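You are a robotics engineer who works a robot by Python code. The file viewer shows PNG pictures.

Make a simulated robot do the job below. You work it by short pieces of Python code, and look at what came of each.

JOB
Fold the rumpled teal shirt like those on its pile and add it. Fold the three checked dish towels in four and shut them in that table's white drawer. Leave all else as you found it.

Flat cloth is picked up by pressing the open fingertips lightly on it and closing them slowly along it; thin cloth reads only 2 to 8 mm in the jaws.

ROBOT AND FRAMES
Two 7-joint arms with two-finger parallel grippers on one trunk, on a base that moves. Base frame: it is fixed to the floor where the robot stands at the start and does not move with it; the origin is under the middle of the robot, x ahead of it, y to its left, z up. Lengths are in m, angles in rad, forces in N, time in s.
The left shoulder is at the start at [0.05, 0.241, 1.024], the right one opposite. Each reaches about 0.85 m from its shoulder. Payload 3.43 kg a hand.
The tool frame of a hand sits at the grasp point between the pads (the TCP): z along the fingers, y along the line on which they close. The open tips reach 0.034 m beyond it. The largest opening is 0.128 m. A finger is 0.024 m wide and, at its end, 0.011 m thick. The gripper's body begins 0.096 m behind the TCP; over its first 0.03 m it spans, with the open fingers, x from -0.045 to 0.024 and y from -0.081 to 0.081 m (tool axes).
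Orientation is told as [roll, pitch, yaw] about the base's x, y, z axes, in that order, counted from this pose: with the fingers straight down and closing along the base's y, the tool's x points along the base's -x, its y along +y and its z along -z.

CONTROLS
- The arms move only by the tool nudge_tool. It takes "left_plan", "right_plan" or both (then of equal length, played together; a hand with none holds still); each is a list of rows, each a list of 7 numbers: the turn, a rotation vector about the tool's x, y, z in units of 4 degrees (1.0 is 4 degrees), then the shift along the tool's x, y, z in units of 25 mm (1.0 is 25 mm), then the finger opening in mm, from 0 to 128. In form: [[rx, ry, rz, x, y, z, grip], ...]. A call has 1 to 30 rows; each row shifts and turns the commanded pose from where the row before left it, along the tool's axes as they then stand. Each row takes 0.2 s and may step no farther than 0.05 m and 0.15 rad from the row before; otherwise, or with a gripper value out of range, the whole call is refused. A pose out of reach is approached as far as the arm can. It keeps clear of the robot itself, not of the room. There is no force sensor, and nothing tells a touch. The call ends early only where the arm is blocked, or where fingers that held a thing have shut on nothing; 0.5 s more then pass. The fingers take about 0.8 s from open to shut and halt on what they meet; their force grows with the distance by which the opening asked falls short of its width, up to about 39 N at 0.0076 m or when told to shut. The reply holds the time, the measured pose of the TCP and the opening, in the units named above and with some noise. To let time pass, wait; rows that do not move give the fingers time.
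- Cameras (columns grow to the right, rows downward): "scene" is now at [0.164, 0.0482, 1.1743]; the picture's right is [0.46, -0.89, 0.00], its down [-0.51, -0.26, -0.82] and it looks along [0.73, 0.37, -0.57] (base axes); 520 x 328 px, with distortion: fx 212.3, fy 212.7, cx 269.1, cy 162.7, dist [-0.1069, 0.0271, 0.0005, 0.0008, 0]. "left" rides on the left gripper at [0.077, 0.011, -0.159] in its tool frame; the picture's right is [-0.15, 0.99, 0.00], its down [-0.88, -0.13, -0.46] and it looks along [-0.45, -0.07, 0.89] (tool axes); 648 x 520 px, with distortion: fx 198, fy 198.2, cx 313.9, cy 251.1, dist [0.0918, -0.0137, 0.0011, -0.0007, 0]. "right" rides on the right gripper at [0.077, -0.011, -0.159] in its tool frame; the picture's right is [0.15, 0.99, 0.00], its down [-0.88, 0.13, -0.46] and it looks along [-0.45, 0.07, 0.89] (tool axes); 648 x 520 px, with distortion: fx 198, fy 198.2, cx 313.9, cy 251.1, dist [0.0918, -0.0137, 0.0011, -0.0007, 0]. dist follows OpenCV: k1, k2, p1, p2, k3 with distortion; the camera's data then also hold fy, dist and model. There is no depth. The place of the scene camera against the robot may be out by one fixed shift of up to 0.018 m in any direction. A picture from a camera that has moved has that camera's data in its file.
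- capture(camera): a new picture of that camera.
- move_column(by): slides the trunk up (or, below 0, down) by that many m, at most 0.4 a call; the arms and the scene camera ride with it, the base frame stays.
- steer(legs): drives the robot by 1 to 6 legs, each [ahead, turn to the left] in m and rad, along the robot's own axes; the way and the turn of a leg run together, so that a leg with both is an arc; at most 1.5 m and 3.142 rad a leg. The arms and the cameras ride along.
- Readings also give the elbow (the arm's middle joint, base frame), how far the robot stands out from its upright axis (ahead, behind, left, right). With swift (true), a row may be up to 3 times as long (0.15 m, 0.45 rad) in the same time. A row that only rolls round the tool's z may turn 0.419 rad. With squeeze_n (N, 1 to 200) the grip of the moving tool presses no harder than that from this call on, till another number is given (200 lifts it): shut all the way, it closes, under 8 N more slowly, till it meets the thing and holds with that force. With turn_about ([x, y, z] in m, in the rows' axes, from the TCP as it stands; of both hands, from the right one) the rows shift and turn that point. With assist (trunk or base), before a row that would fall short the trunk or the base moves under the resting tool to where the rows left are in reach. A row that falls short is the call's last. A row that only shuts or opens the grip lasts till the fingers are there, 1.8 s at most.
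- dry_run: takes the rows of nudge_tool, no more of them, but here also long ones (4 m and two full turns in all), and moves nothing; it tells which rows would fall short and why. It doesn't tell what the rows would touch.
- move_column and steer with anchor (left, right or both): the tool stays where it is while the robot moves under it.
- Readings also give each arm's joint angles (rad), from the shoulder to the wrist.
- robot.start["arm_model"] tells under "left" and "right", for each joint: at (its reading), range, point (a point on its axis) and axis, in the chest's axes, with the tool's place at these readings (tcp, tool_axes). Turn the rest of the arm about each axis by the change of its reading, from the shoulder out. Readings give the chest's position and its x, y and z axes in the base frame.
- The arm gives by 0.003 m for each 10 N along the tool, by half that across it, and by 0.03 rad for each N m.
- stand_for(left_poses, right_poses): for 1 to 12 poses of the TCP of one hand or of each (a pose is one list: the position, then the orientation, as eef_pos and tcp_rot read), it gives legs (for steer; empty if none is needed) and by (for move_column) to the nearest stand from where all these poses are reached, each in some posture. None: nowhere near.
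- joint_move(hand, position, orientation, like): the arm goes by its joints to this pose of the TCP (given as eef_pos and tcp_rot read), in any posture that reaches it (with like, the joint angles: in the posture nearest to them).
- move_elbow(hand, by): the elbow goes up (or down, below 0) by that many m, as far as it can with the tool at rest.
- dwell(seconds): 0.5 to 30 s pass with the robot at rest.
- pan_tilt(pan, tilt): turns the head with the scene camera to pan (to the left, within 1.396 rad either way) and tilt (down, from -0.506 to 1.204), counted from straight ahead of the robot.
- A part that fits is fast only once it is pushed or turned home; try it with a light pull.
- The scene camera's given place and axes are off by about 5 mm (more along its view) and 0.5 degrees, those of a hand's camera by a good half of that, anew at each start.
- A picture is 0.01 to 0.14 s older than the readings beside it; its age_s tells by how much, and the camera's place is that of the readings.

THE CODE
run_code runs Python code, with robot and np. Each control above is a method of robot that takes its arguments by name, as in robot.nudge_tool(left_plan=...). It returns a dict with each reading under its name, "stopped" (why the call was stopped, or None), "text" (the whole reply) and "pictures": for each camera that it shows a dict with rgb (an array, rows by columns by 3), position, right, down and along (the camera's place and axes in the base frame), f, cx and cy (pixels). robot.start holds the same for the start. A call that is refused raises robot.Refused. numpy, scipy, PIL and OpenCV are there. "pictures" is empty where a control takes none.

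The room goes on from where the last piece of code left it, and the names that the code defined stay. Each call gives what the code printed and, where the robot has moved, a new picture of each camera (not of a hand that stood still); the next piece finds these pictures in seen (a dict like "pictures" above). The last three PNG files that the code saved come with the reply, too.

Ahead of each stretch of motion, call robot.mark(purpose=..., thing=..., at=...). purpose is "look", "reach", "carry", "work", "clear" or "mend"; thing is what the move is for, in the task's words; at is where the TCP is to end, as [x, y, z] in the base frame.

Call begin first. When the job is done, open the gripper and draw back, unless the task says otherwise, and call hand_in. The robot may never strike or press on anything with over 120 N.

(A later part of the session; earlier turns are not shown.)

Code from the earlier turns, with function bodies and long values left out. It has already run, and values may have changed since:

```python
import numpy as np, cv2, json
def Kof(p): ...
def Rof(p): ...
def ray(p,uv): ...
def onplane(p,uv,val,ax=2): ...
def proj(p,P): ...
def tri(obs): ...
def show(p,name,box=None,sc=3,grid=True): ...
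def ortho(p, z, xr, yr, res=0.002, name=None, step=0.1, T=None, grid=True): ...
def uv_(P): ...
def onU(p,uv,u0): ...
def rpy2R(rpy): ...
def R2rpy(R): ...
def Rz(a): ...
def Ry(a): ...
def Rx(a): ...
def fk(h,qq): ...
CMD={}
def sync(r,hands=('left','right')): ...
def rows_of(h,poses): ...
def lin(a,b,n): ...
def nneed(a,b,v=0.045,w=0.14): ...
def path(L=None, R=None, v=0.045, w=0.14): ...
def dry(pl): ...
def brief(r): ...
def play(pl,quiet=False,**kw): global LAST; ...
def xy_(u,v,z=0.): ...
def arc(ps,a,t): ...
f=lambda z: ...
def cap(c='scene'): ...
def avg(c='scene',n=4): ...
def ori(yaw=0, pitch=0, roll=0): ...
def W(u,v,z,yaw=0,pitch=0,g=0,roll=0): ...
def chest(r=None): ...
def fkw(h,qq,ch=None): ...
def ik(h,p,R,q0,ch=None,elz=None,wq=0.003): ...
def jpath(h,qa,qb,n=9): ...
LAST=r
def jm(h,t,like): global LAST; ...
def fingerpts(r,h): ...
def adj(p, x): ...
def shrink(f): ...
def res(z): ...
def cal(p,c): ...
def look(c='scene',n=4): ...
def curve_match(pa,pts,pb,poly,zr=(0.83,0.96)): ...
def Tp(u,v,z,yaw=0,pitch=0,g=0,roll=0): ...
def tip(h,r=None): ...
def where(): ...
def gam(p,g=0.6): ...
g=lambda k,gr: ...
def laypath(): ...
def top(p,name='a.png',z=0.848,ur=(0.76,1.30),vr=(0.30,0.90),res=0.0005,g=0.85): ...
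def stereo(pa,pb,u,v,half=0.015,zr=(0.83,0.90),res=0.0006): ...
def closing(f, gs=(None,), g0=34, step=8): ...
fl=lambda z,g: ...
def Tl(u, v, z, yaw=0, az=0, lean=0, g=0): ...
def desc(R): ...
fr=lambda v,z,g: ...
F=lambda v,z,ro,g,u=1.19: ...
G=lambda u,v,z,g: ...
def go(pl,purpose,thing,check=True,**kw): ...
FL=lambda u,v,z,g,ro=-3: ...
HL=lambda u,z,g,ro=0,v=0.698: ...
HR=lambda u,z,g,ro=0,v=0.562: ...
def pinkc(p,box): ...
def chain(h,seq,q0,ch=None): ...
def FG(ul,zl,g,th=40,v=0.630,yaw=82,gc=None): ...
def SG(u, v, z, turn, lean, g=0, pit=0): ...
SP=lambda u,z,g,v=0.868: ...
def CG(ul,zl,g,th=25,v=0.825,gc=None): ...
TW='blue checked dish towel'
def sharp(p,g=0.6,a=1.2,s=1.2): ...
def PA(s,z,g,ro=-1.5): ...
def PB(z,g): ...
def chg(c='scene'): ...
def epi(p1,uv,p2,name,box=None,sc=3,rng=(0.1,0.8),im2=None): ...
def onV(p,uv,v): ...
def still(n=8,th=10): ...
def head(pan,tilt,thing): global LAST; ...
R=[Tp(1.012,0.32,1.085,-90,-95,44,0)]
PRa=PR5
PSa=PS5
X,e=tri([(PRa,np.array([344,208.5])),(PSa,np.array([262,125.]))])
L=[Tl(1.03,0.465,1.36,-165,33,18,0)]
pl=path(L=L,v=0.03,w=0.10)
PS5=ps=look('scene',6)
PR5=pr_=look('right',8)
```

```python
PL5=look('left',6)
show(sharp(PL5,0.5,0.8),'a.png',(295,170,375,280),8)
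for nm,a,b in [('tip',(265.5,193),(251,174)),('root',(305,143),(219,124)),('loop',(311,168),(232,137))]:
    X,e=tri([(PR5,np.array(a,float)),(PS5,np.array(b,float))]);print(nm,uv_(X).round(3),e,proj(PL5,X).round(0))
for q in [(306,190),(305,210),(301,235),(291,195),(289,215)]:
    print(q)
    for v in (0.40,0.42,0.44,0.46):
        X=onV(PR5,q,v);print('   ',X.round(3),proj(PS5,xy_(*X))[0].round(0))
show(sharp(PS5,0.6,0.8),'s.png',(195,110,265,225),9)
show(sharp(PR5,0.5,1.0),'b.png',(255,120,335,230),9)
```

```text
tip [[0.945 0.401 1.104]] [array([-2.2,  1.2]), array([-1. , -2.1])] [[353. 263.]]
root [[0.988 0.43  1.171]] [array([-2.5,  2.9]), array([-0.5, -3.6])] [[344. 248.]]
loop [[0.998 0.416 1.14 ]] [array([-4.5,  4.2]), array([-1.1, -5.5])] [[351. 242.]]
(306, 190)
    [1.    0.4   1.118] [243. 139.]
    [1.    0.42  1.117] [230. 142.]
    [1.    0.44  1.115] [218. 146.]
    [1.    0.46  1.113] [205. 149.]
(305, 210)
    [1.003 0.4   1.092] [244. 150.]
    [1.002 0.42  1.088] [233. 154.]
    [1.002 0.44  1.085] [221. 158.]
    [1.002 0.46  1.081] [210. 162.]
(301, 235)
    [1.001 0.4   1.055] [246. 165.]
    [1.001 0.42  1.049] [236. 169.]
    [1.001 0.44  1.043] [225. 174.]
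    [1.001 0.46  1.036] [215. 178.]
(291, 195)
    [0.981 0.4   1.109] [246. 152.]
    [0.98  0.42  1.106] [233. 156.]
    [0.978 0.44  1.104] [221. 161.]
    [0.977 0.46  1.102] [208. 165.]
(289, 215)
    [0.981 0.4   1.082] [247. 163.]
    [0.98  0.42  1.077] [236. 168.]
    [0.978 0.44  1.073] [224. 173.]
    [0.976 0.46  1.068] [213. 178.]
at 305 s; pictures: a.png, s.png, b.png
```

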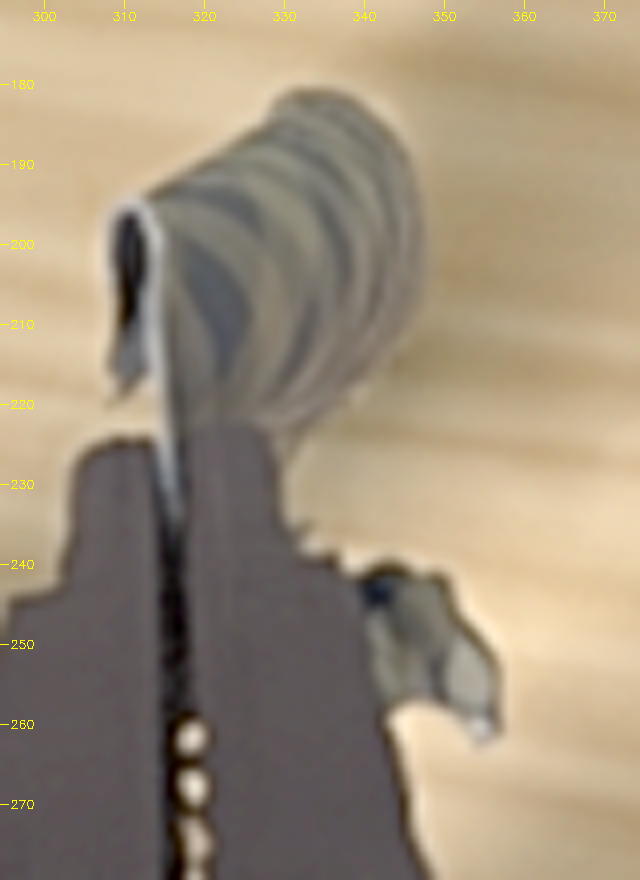

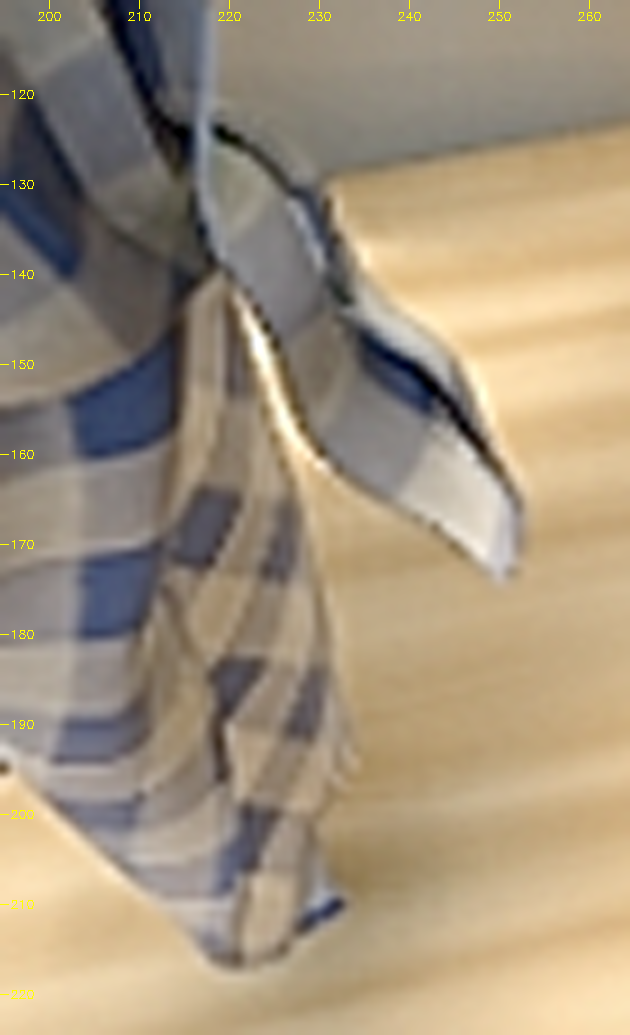

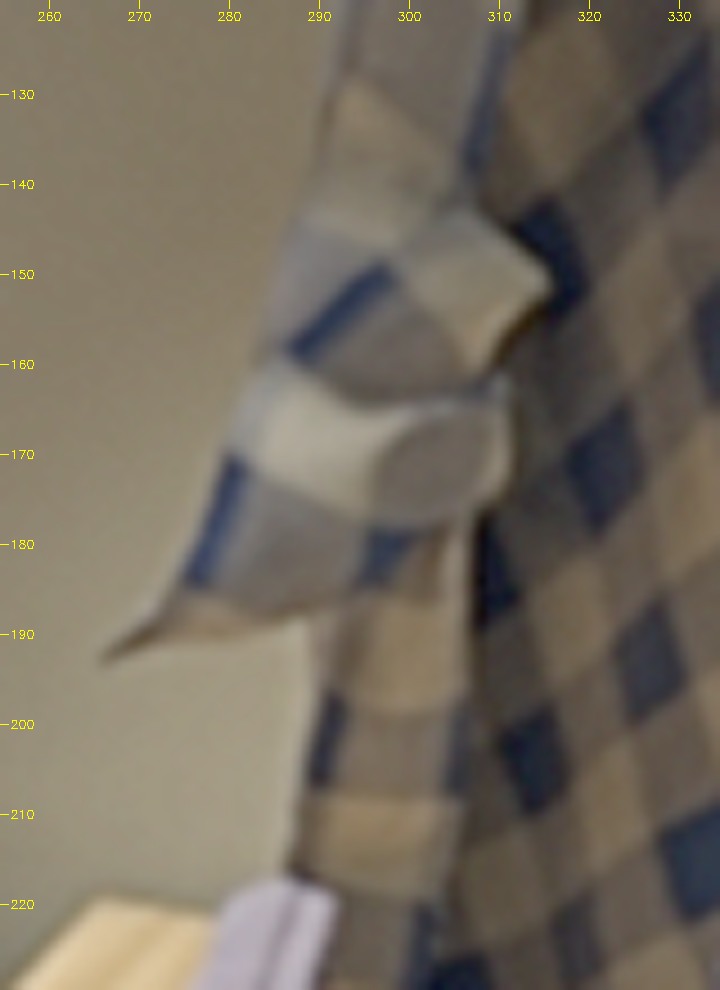

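```python
R=[Tp(0.995,0.385,1.065,-90,-108,42,0),Tp(0.992,0.425,1.085,-90,-115,42,0),Tp(0.992,0.455,1.105,-90,-115,42,0)]
chain('right',[('r',x) for x in R],LAST['right_joint angles'])
r=go(path(R=R,v=0.025),'mend',TW)
still(8)
PS5=ps=look('scene',3);PR5=pr_=look('right',4)
show(sharp(ps,0.6,0.6),'s.png',(160,80,300,230),6)
show(sharp(pr_,0.5,0.8),'b.png',(230,80,400,310),4)
```

```text
r      [-90.  90. 108.] [ 1.32  1.2  -2.09  1.88  0.56  1.13 -2.64] 0.0 wrist [0.995 0.128 0.982] elbow [ 0.851 -0.053  1.174] d 0.392
r      [-90.  90. 115.] [ 1.24  1.07 -2.02  1.9   0.69  1.13 -2.77] 0.0 wrist [0.992 0.18  0.971] elbow [ 0.879 -0.03   1.154] d 0.388
r      [-90.  90. 115.] [ 1.26  1.03 -1.99  1.95  0.75  1.04 -2.8 ] 0.0 wrist [0.992 0.21  0.991] elbow [ 0.89  -0.021  1.154] d 0.375
DRY 7 every row is in reach
t 306.6 stopped None base [0.5629, 0.4997, 0.237] chest z 1.2149 out [0.46, 0.28, 0.3, 0.57]
  left [0.9703 0.5602 1.3931] [-0.101  0.298 -2.794] gap 0.002 err mm [0.1 1.3 0.8] 0.001 q [2.573, -0.225, -1.733, 0.686, 2.192, -2.012, -2.091] el [0.733, 0.7, 1.464]
  right [0.944  0.5218 1.0898] [3.133 1.136 1.665] gap 0.0438 err mm [-0.7  0.7 -0.8] 0.004 q [1.253, 1.03, -1.976, 1.953, 0.74, 1.031, -2.796] el [0.887, 0.068, 1.153]
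left tip [1.0302 0.4663 1.3608] elbow [0.7992 0.6233 1.464 ]
right tip [0.9913 0.4558 1.1041] elbow [ 0.8894 -0.0209  1.153 ]
still after 0 2.2
at 307 s; pictures: scene, right, s.png, b.png
```

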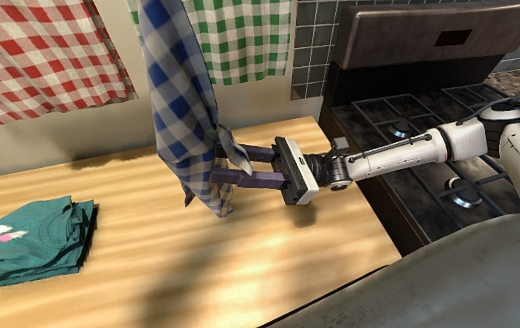

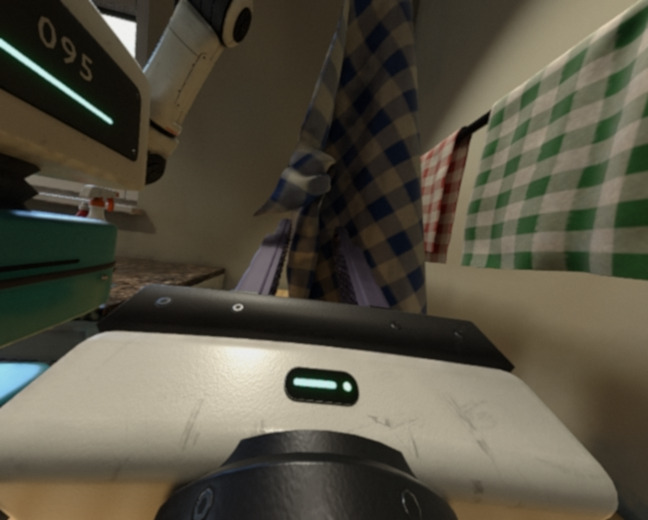

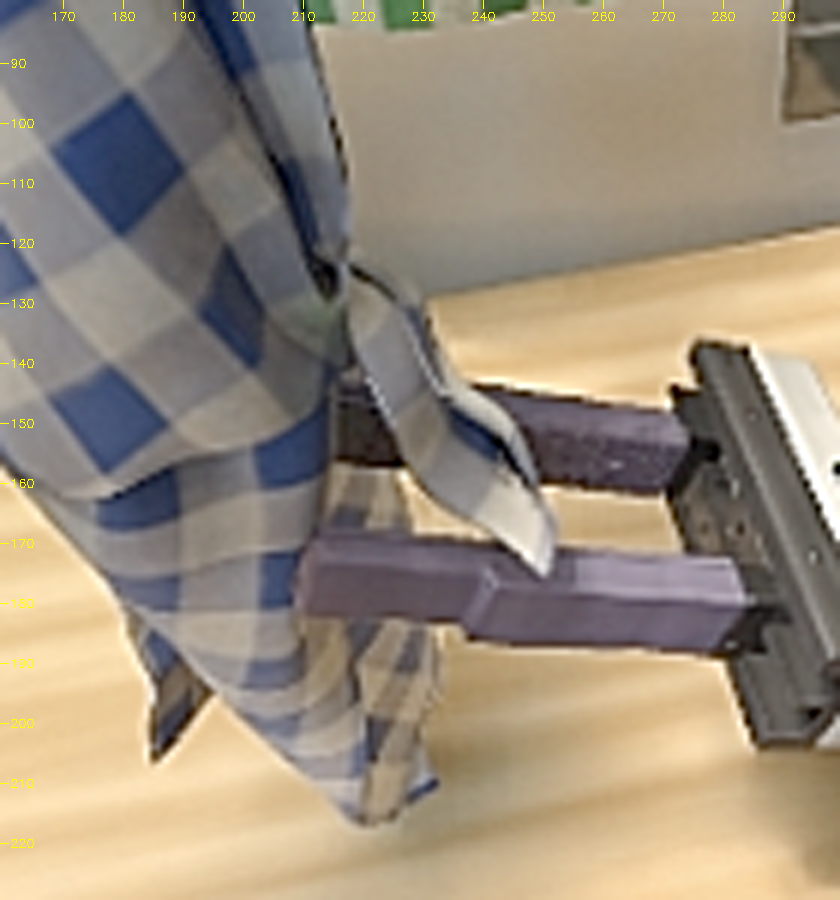

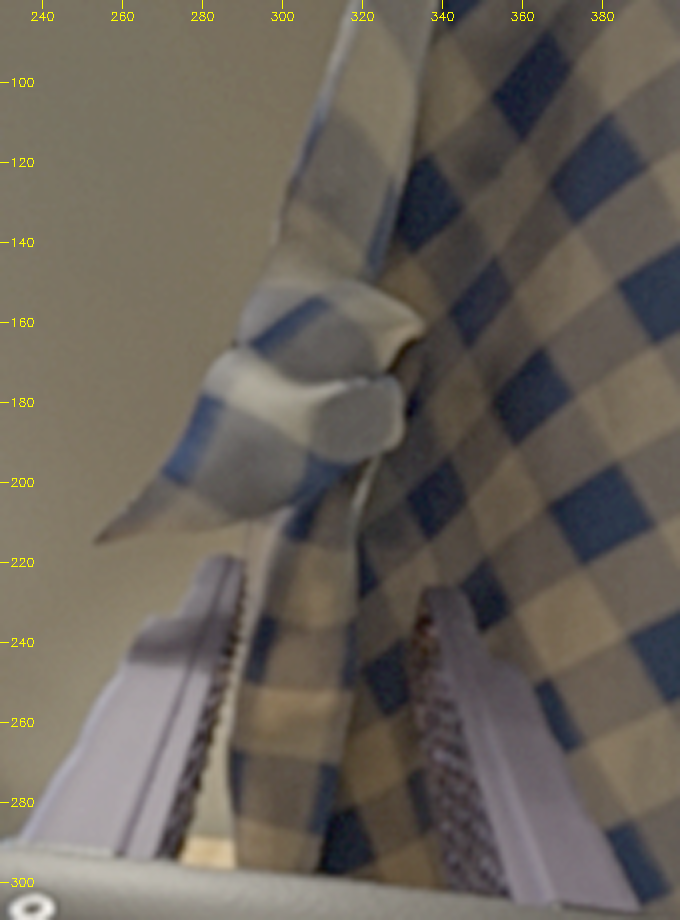

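```python
PRb=PR5
# previous right view is needed: recover from saved dict
cands=[k for k,v in globals().items() if isinstance(v,dict) and 'rgb' in v and v['rgb'].shape[0]==520]
print([(k,uv_(globals()[k]['position'])[0].round(3).tolist()) for k in cands if k.startswith(('PR','pr'))])
Pprev=dict(PRa)
for nm,a,b in [('tip',(265.5,193),(253,215)),('bluebit top',(305.5,197.5),(317.5,232)),('blue2 top',(292,197),(296,234)),('blue bit2',(302.5,220),(312,271)),('kink',(315.5,151),(335,162)),('back sq',(313,205),(326,250))]:
    X,e=tri([(Pprev,np.array(a,float)),(PRb,np.array(b,float))]);print(nm,uv_(X).round(3),e)
```

```text
[('pr', [0.361, 0.032, 1.135]), ('pr_', [0.984, 0.249, 1.093]), ('PR1', [0.958, 0.329, 1.189]), ('PR2', [1.019, 0.253, 1.095]), ('PR3', [1.0, 0.254, 1.106]), ('PR4', [1.01, 0.24, 1.079]), ('PR5', [0.984, 0.249, 1.093]), ('PR6', [1.026, 0.348, 1.6]), ('PRa', [1.003, 0.122, 1.143]), ('PRb', [0.984, 0.249, 1.093])]
tip [[0.949 0.392 1.107]] [array([-0.6,  0.1]), array([ 1.2, -0. ])]
bluebit top [[0.999 0.441 1.104]] [array([-1. , -0.6]), array([1.5, 0.9])]
blue2 top [[0.978 0.45  1.1  ]] [array([-0.7, -0.3]), array([1.1, 0.4])]
blue bit2 [[1.    0.463 1.063]] [array([-0.4, -0.4]), array([0.5, 0.6])]
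kink [[1.005 0.431 1.168]] [array([-0.9, -0.5]), array([1.4, 0.7])]
back sq [[1.015 0.487 1.087]] [array([-0.4, -0.3]), array([0.5, 0.5])]
at 307 s; pictures: none, as the robot has not moved
```

```python
R=[Tp(0.991,0.470,1.109,-90,-115,40,0),Tp(0.990,0.470,1.109,-90,-115,20,0),Tp(0.990,0.470,1.109,-90,-115,0,0)]
R+= [R[-1]]*3
r=go(path(R=R,v=0.025),'mend',TW,squeeze_n=14)
R=[Tp(0.985,0.43,1.09,-90,-115,0,0),Tp(0.98,0.41,1.085,-90,-115,0,0)]
r=go(path(R=R,v=0.015),'mend',TW)
print('dist',np.linalg.norm(tip('left')-tip('right')))
PS5=ps=look('scene',3);PR5=pr_=look('right',4)
show(sharp(ps,0.6,0.6),'s.png',(160,60,320,230),5)
show(sharp(pr_,0.5,0.8),'b.png',(230,60,420,310),4)
```

```text
DRY 6 every row is in reach
t 310.5 stopped None base [0.5629, 0.4997, 0.237] chest z 1.2149 out [0.46, 0.28, 0.3, 0.56]
  left [0.9702 0.5602 1.3933] [-0.101  0.298 -2.794] gap 0.002 err mm [-0.   1.3  1. ] 0.001 q [2.573, -0.225, -1.733, 0.686, 2.192, -2.012, -2.091] el [0.733, 0.7, 1.464]
  right [0.9404 0.5358 1.0946] [3.136 1.134 1.669] gap 0.0026 err mm [-0.8 -0.  -0. ] 0.004 q [1.243, 1.002, -1.948, 1.969, 0.766, 0.991, -2.82] el [0.892, 0.075, 1.149]
left tip [1.0301 0.4663 1.361 ] elbow [0.7992 0.6233 1.464 ]
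right tip [0.9891 0.47   1.109 ] elbow [ 0.895  -0.0144  1.149 ]
DRY 5 every row is in reach
t 312.3 stopped None base [0.5629, 0.4997, 0.237] chest z 1.2136 out [0.46, 0.28, 0.3, 0.58]
  left [0.9703 0.5602 1.3933] [-0.101  0.298 -2.794] gap 0.002 err mm [0.1 1.3 1. ] 0.001 q [2.574, -0.23, -1.733, 0.675, 2.19, -2.016, -2.096] el [0.733, 0.698, 1.463]
  right [0.9359 0.4752 1.0699] [3.135 1.134 1.667] gap 0.0026 err mm [-1.3  0.1 -0.7] 0.004 q [1.246, 1.127, -2.051, 1.934, 0.658, 1.154, -2.77] el [0.866, 0.046, 1.158]
left tip [1.0302 0.4663 1.361 ] elbow [0.799  0.6213 1.463 ]
right tip [0.9786 0.4102 1.0843] elbow [ 0.8663 -0.0407  1.158 ]
dist 0.2869882391826303
at 316 s; pictures: scene, right, s.png, b.png
```

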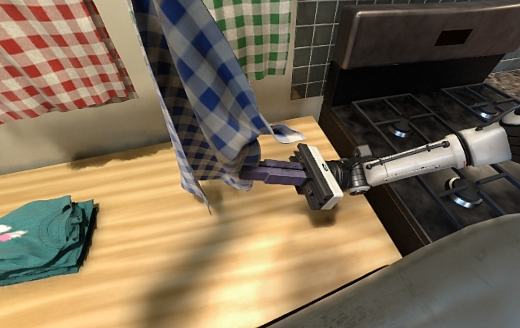

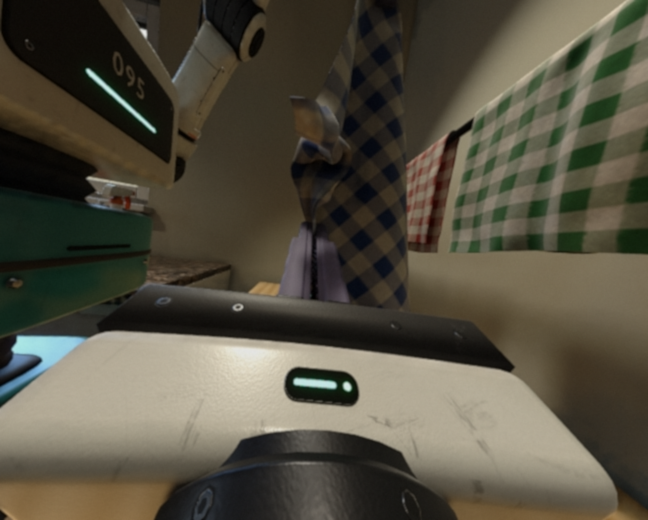

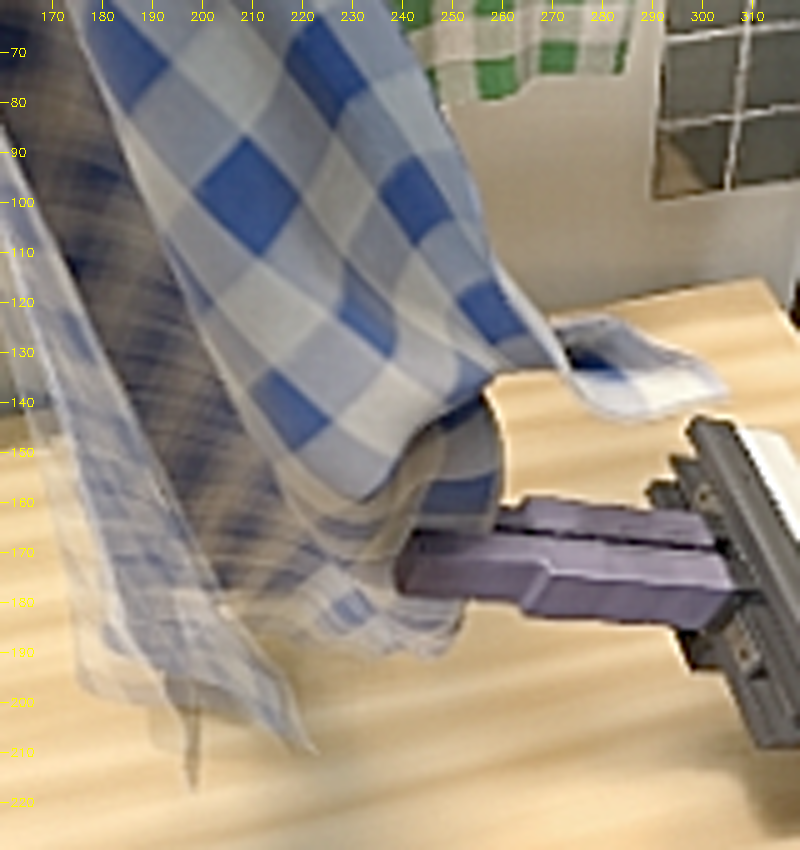

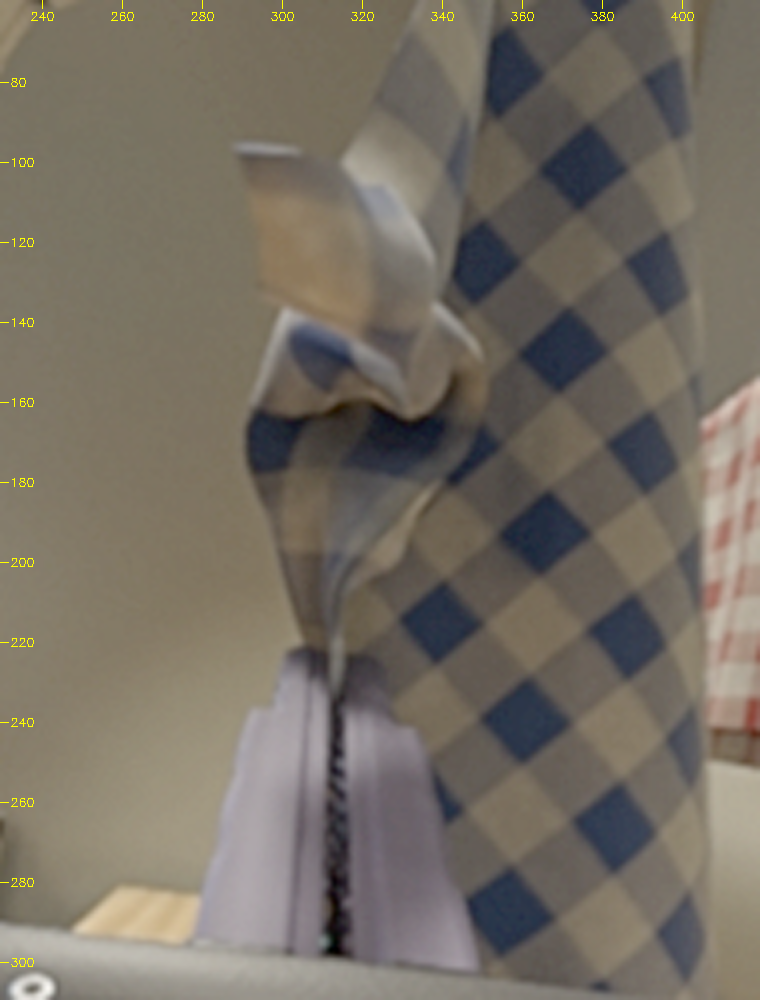

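```python
R=[Tp(0.976,0.40,1.066,-90,-115,0,0)]
r=go(path(R=R,v=0.008),'mend',TW)
print('dist',np.linalg.norm(tip('left')-tip('right')))
still(4)
PS5=ps=look('scene',2);PR5=pr_=look('right',4)
show(sharp(ps,0.6,0.6),'s.png',(160,60,320,230),5)
show(sharp(pr_,0.5,0.8),'b.png',(230,60,420,310),4)
```

```text
DRY 3 every row is in reach
t 317.4 stopped None base [0.5629, 0.4997, 0.237] chest z 1.2137 out [0.46, 0.28, 0.3, 0.58]
  left [0.9703 0.5601 1.3931] [-0.101  0.298 -2.794] gap 0.002 err mm [0.1 1.2 0.8] 0.001 q [2.574, -0.229, -1.733, 0.677, 2.19, -2.016, -2.096] el [0.733, 0.699, 1.463]
  right [0.9339 0.4651 1.0516] [3.135 1.133 1.667] gap 0.0026 err mm [-0.4  0.3 -0. ] 0.004 q [1.203, 1.122, -2.058, 1.887, 0.634, 1.204, -2.782] el [0.864, 0.047, 1.151]
left tip [1.0302 0.4662 1.3608] elbow [0.7991 0.6223 1.463 ]
right tip [0.9756 0.4003 1.066 ] elbow [ 0.8644 -0.0395  1.151 ]
dist 0.30691323582469726
still after 3 2.0
at 320 s; pictures: scene, right, s.png, b.png
```

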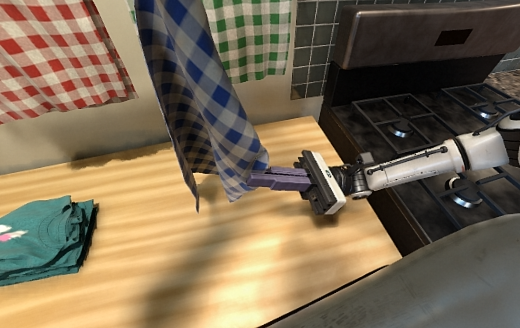

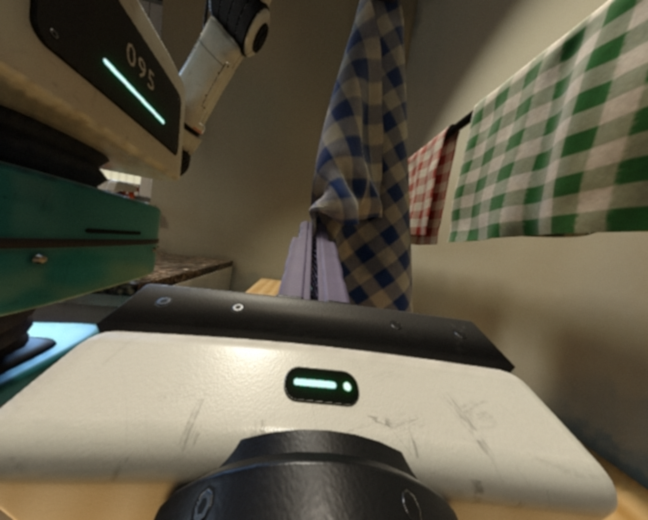

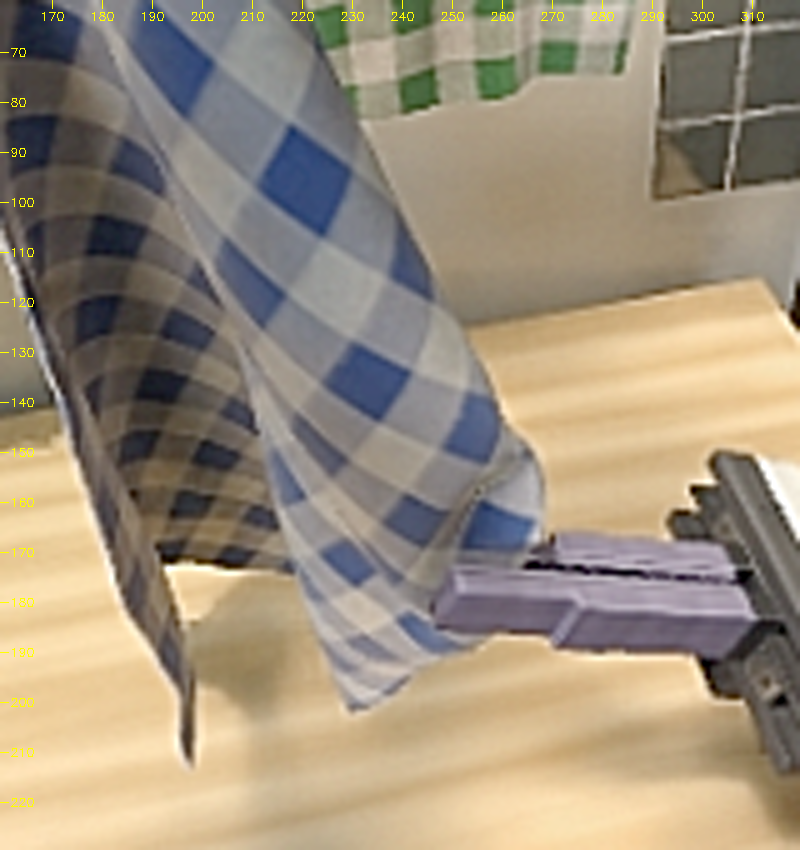

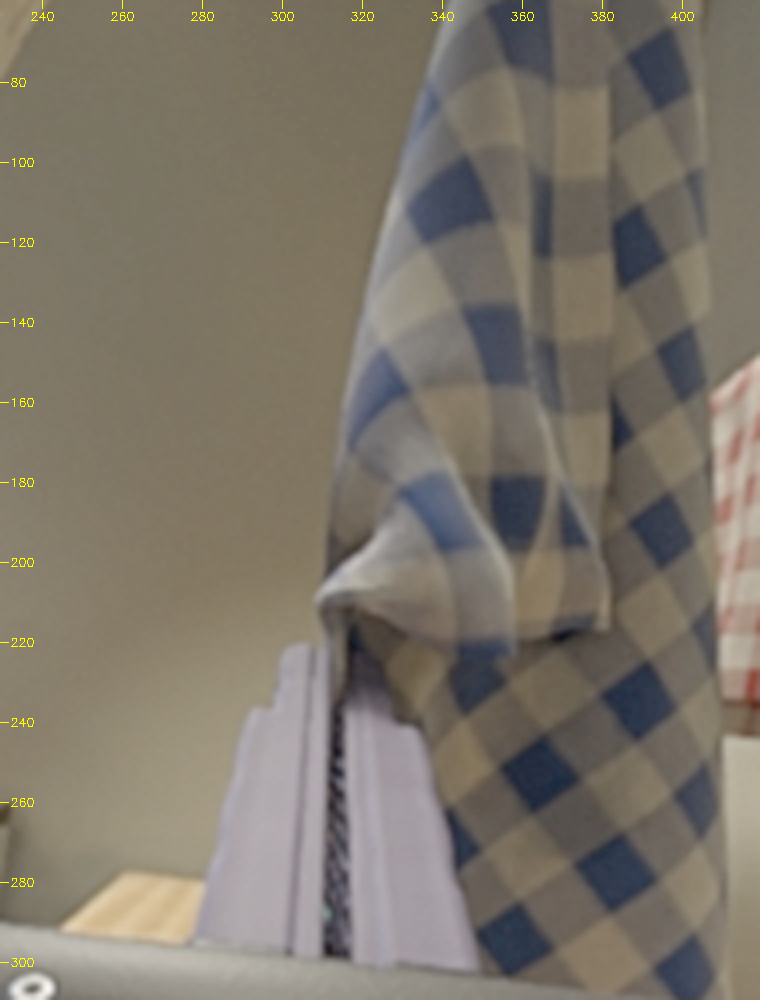

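```python
R=[Tp(0.98,0.41,1.07,-90,-115,36,0),Tp(0.985,0.39,1.06,-90,-112,44,0),Tp(1.0,0.35,1.06,-90,-105,44,0)]
r=go(path(R=R,v=0.025),'mend',TW,squeeze_n=200)
still(12)
PS5=ps=look('scene',3);PR5=pr_=look('right',6);PL5=pl_=look('left',4)
show(sharp(ps,0.6,0.6),'s.png',(130,40,310,240),5)
show(sharp(pr_,0.5,0.8),'b.png',(230,60,420,310),4)
show(sharp(pl_,0.5,0.8),'a.png',(280,160,380,280),7)
```

```text
DRY 4 every row is in reach
t 321.3 stopped None base [0.563, 0.4997, 0.237] chest z 1.2136 out [0.46, 0.28, 0.3, 0.6]
  left [0.9703 0.5603 1.3932] [-0.101  0.298 -2.794] gap 0.002 err mm [0.1 1.4 0.9] 0.001 q [2.574, -0.229, -1.733, 0.675, 2.19, -2.016, -2.096] el [0.733, 0.699, 1.463]
  right [0.9628 0.4152 1.0509] [3.135 1.306 1.665] gap 0.0444 err mm [-0.5 -0.2 -0.3] 0.003 q [1.33, 1.293, -2.065, 1.847, 0.456, 1.171, -2.522] el [0.83, 0.016, 1.18]
left tip [1.0302 0.4664 1.3609] elbow [0.7991 0.6223 1.463 ]
right tip [0.9994 0.3498 1.0598] elbow [ 0.8275 -0.0669  1.18  ]
still after 7 1.8
at 328 s; pictures: scene, right, s.png, b.png, a.png
```

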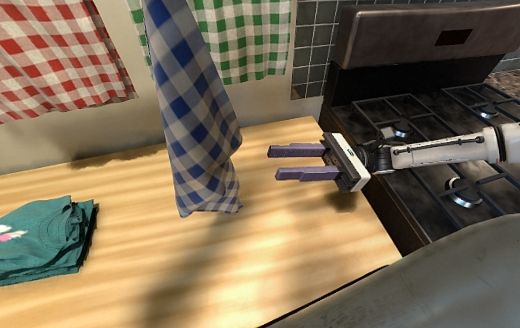

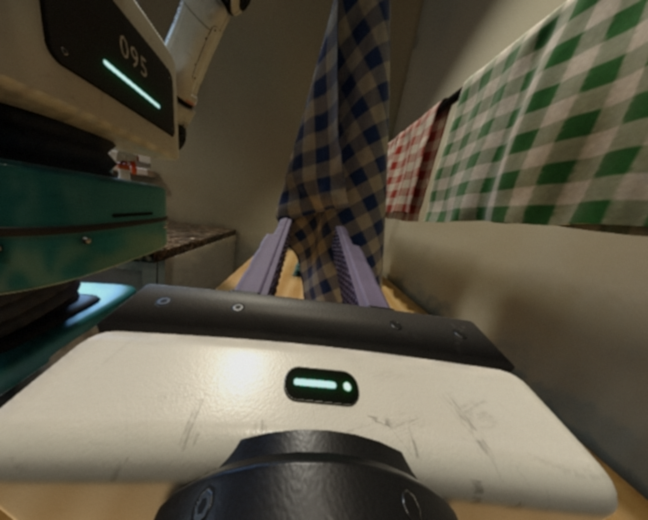

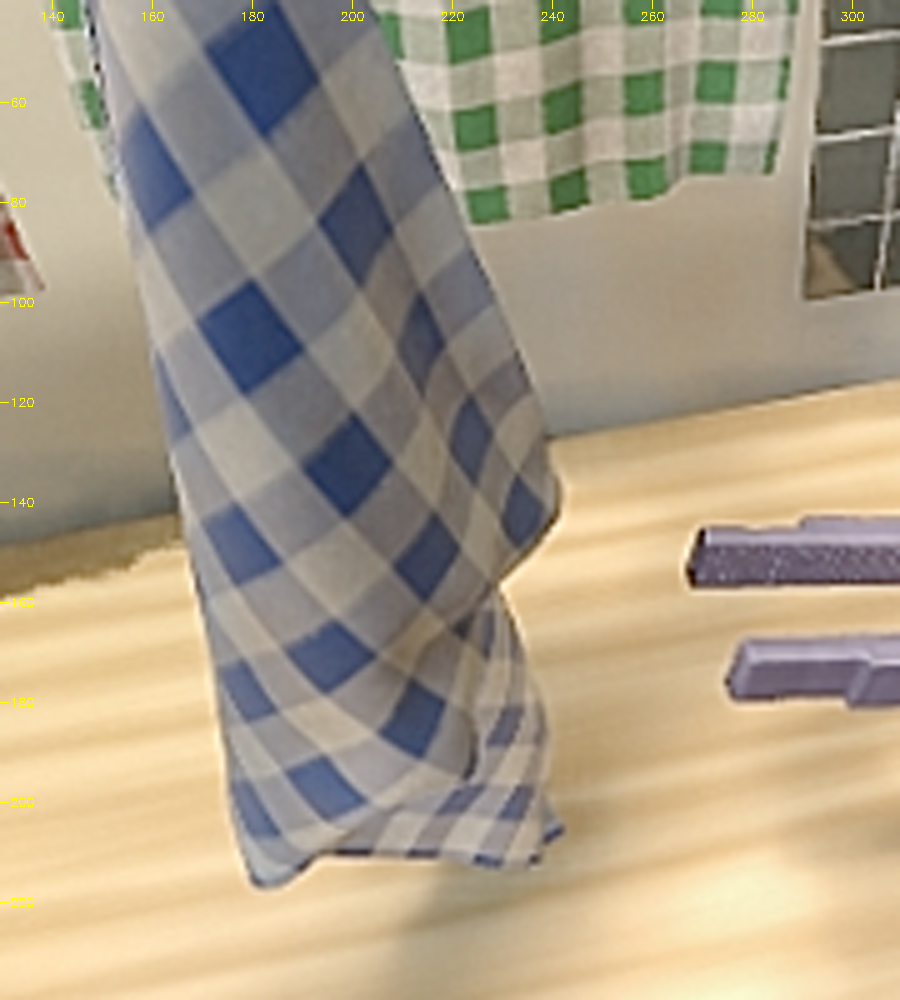

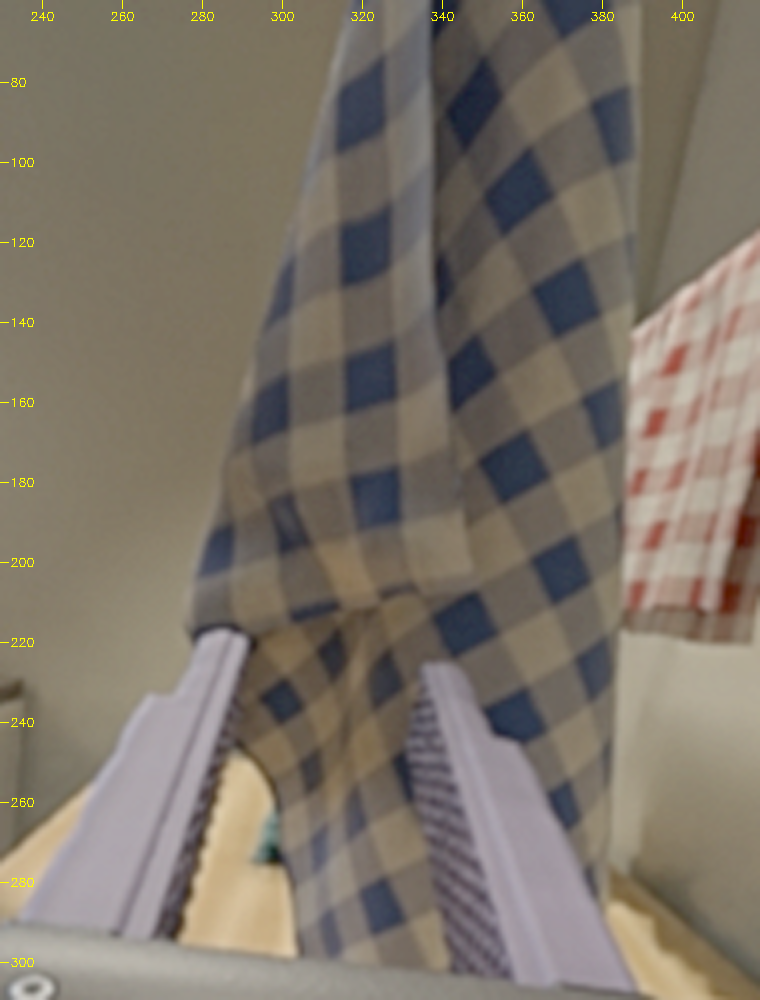

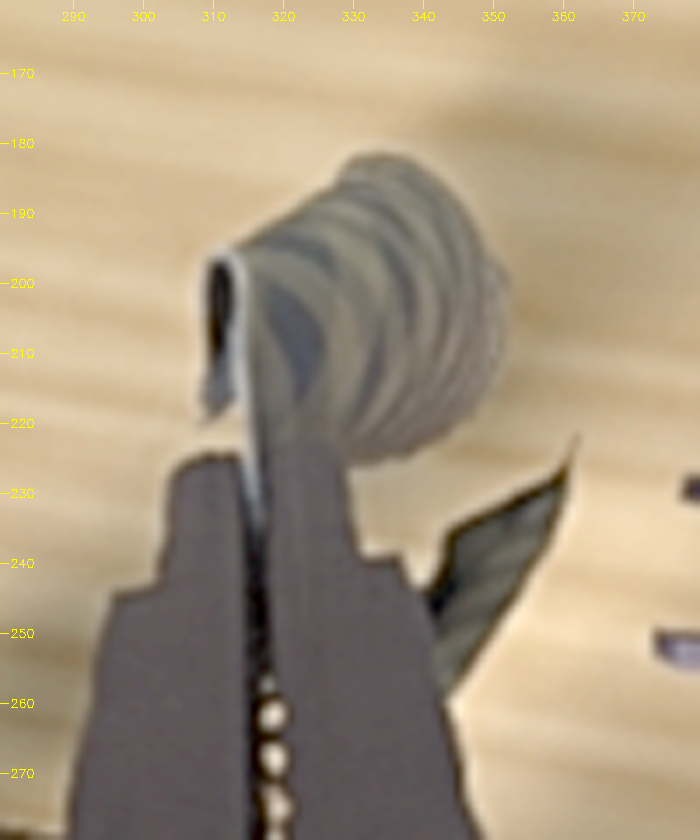

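```python
X,e=tri([(PR5,np.array([348,203.])),(PL5,np.array([362,222.]))]);print('A',uv_(X),e)
def RH(u,v,z,az,el,g): # fingers horizontal toward az, raised by el; closing line horizontal; camera on top
    return Tp(u,v,z,az-180,-90-el,g,0)
print(desc(RH(1,1,1,90,15,0)[1]),desc(CMD['right'][1]))
L=[Tl(0.985,0.48,1.36,-203,25,14,0)]
R=[RH(0.995,0.345,1.075,120,12,44)]
chain('left',[('l',x) for x in L],LAST['left_joint angles']);chain('right',[('r',x) for x in R],LAST['right_joint angles'])
r=go(path(L=L,R=R,v=0.025,w=0.07),'mend',TW)
still(12)
PS5=ps=look('scene',3);PR5=pr_=look('right',6);PL5=pl_=look('left',4)
show(sharp(ps,0.6,0.6),'s.png',(100,40,320,260),4)
show(sharp(pr_,0.5,0.8),'b.png',(230,60,420,310),4)
show(sharp(pl_,0.5,0.8),'a.png',(270,150,400,290),6)
```

```text
A [[1.0417 0.3968 1.0971]] [array([-0.7, -0.1]), array([ 0.1, -0.4])]
[-90.  90. 105.] [-90.  90. 105.]
l      [157.  25.  14.] [ 2.6  -0.04 -1.64  0.97  2.27 -1.99 -2.59] 0.0 wrist [0.926 0.452 1.622] elbow [0.789 0.678 1.478] d 0.559
r      [-60. 120. 102.] [ 1.48  0.97 -2.09  1.43  0.25  1.62 -2.17] 0.0001 wrist [1.127 0.116 1.019] elbow [ 0.911 -0.008  1.187] d 0.486
DRY 10 every row is in reach
t 330.2 stopped None base [0.5629, 0.4997, 0.237] chest z 1.2144 out [0.53, 0.28, 0.29, 0.56]
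  left [0.9244 0.5733 1.3942] [-0.182  0.168  2.822] gap 0.002 err mm [-0.7  1.6  1.2] 0.006 q [2.557, -0.031, -1.55, 0.976, 2.199, -2.018, -2.555] el [0.726, 0.759, 1.473]
  right [0.9747 0.4159 1.0676] [3.131 1.36  2.187] gap 0.0444 err mm [-0.3  0.3 -0.3] 0.004 q [1.45, 0.977, -2.049, 1.429, 0.23, 1.625, -2.157] el [0.906, 0.082, 1.183]
left tip [0.9846 0.4815 1.3612] elbow [0.7981 0.6827 1.473 ]
right tip [0.9946 0.3453 1.0747] elbow [ 0.9097 -0.0089  1.183 ]
still after 6 2.0
at 335 s; pictures: scene, right, left, s.png, b.png, a.png
```

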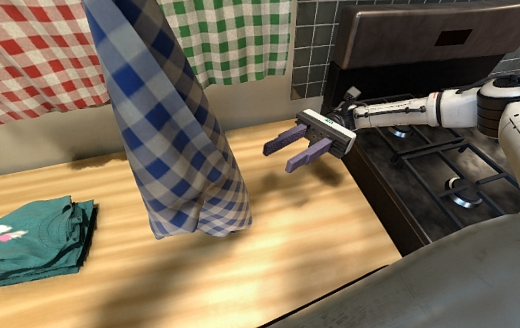

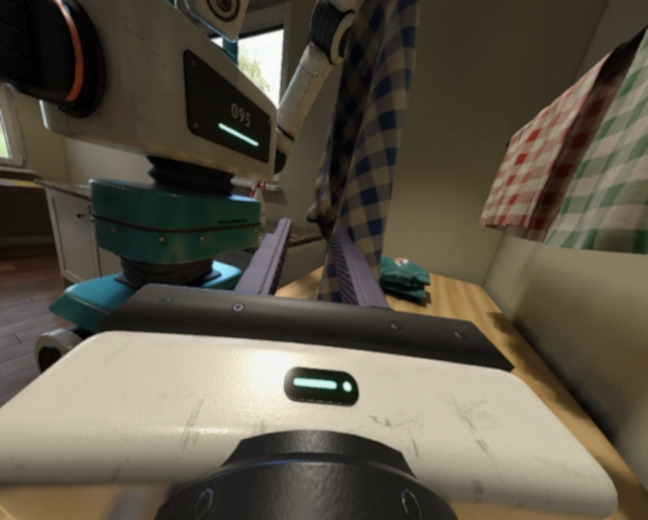

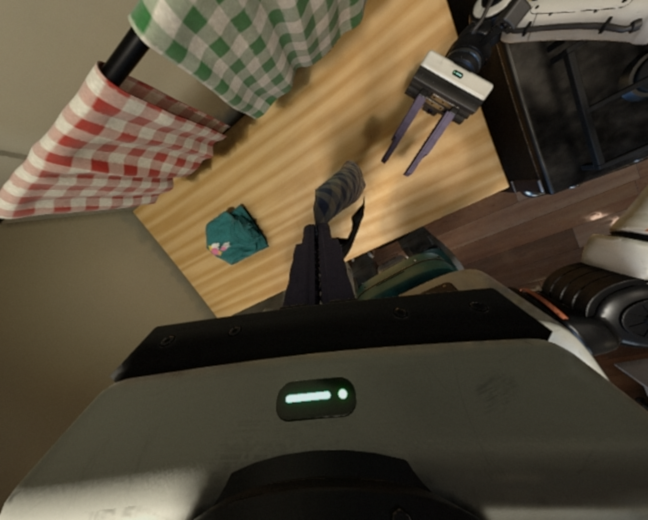

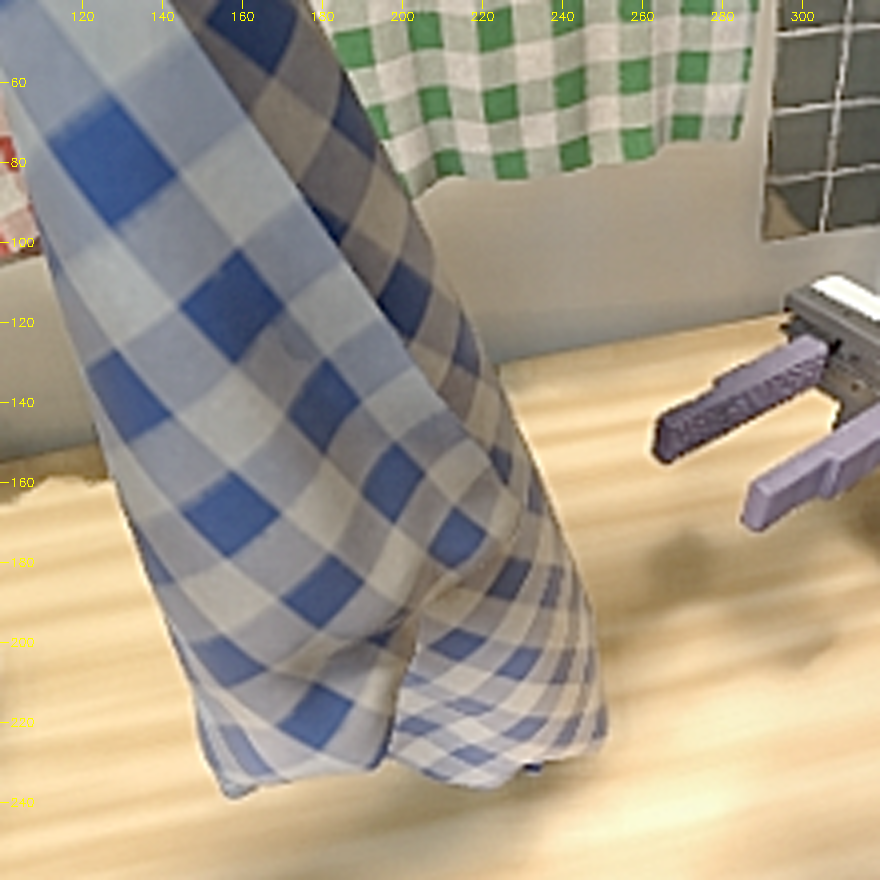

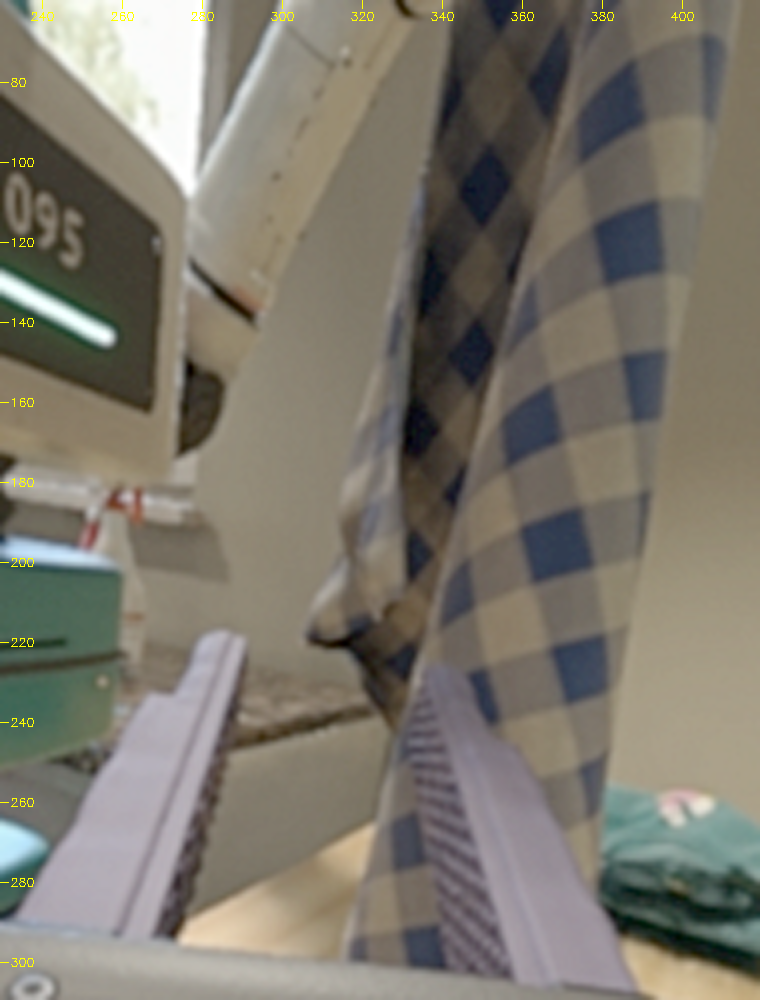

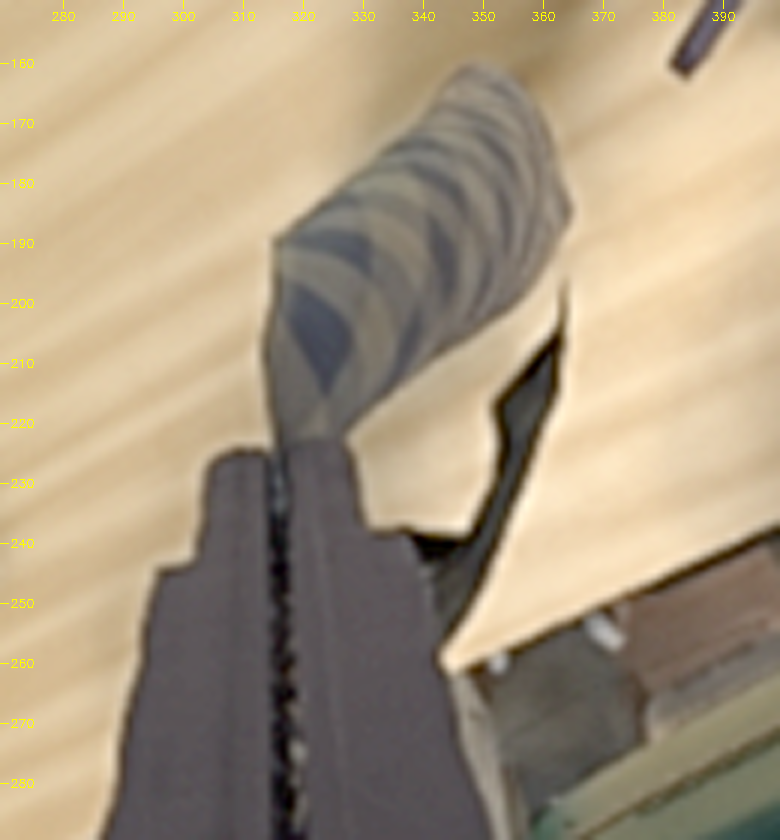

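```python
X,e=tri([(PR5,np.array([330.5,212.])),(PL5,np.array([363.5,195.]))]);A=uv_(X)[0];print('A',A,e)
for q in [(363,205),(362.5,215),(358,228),(350,248)]:
    print(q,uv_(onplane(PL5,np.array([q],float),1.095)).round(3))
for q in [(364,185),(357,198),(345,207)]:
    print('pleat',q,uv_(onplane(PL5,np.array([q],float),1.10)).round(3),uv_(onplane(PL5,np.array([q],float),0.95)).round(3))
```

```text
A [0.9789 0.425  1.094 ] [array([ 0., -0.]), array([ 0., -0.])]
(363, 205) [[0.961 0.435 1.095]]
(362.5, 215) [[0.942 0.446 1.095]]
(358, 228) [[0.92  0.467 1.095]]
(350, 248) [[0.885 0.505 1.095]]
pleat (364, 185) [[0.997 0.415 1.1  ]] [[0.992 0.412 0.95 ]]
pleat (357, 198) [[0.981 0.439 1.1  ]] [[0.971 0.444 0.95 ]]
pleat (345, 207) [[0.977 0.47  1.1  ]] [[0.966 0.485 0.95 ]]
at 335 s; pictures: none, as the robot has not moved
```

```python
R=[RH(0.995,0.395,1.098,134,12,36),RH(0.955,0.438,1.112,135,12,36)]
r=go(path(R=R,v=0.022,w=0.1),'reach',TW)
still(6)
PS5=ps=look('scene',3);PR5=pr_=look('right',4);PL5=pl_=look('left',4)
show(sharp(ps,0.6,0.6),'s.png',(150,100,300,240),6)
show(sharp(pr_,0.5,0.8),'b.png',(250,130,390,310),5)
show(sharp(pl_,0.5,0.8),'a.png',(300,140,410,270),7)
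```

```text
DRY 6 every row is in reach
t 336.9 stopped None base [0.5629, 0.4997, 0.237] chest z 1.2132 out [0.56, 0.28, 0.29, 0.5]
  left [0.9252 0.5737 1.3935] [-0.182  0.166  2.824] gap 0.002 err mm [0.1 2.  0.5] 0.004 q [2.557, -0.033, -1.552, 0.969, 2.199, -2.021, -2.557] el [0.727, 0.758, 1.471]
  right [0.9311 0.5107 1.104 ] [3.126 1.361 2.443] gap 0.0362 err mm [-1.1  0.6 -0.9] 0.004 q [1.531, 0.714, -2.03, 1.477, 0.255, 1.571, -2.072] el [0.95, 0.152, 1.195]
left tip [0.9854 0.4819 1.3605] elbow [0.799  0.6816 1.471 ]
right tip [0.9539 0.4386 1.1111] elbow [0.9604 0.0564 1.195 ]
still after 2 2.1
at 339 s; pictures: scene, right, s.png, b.png, a.png
```

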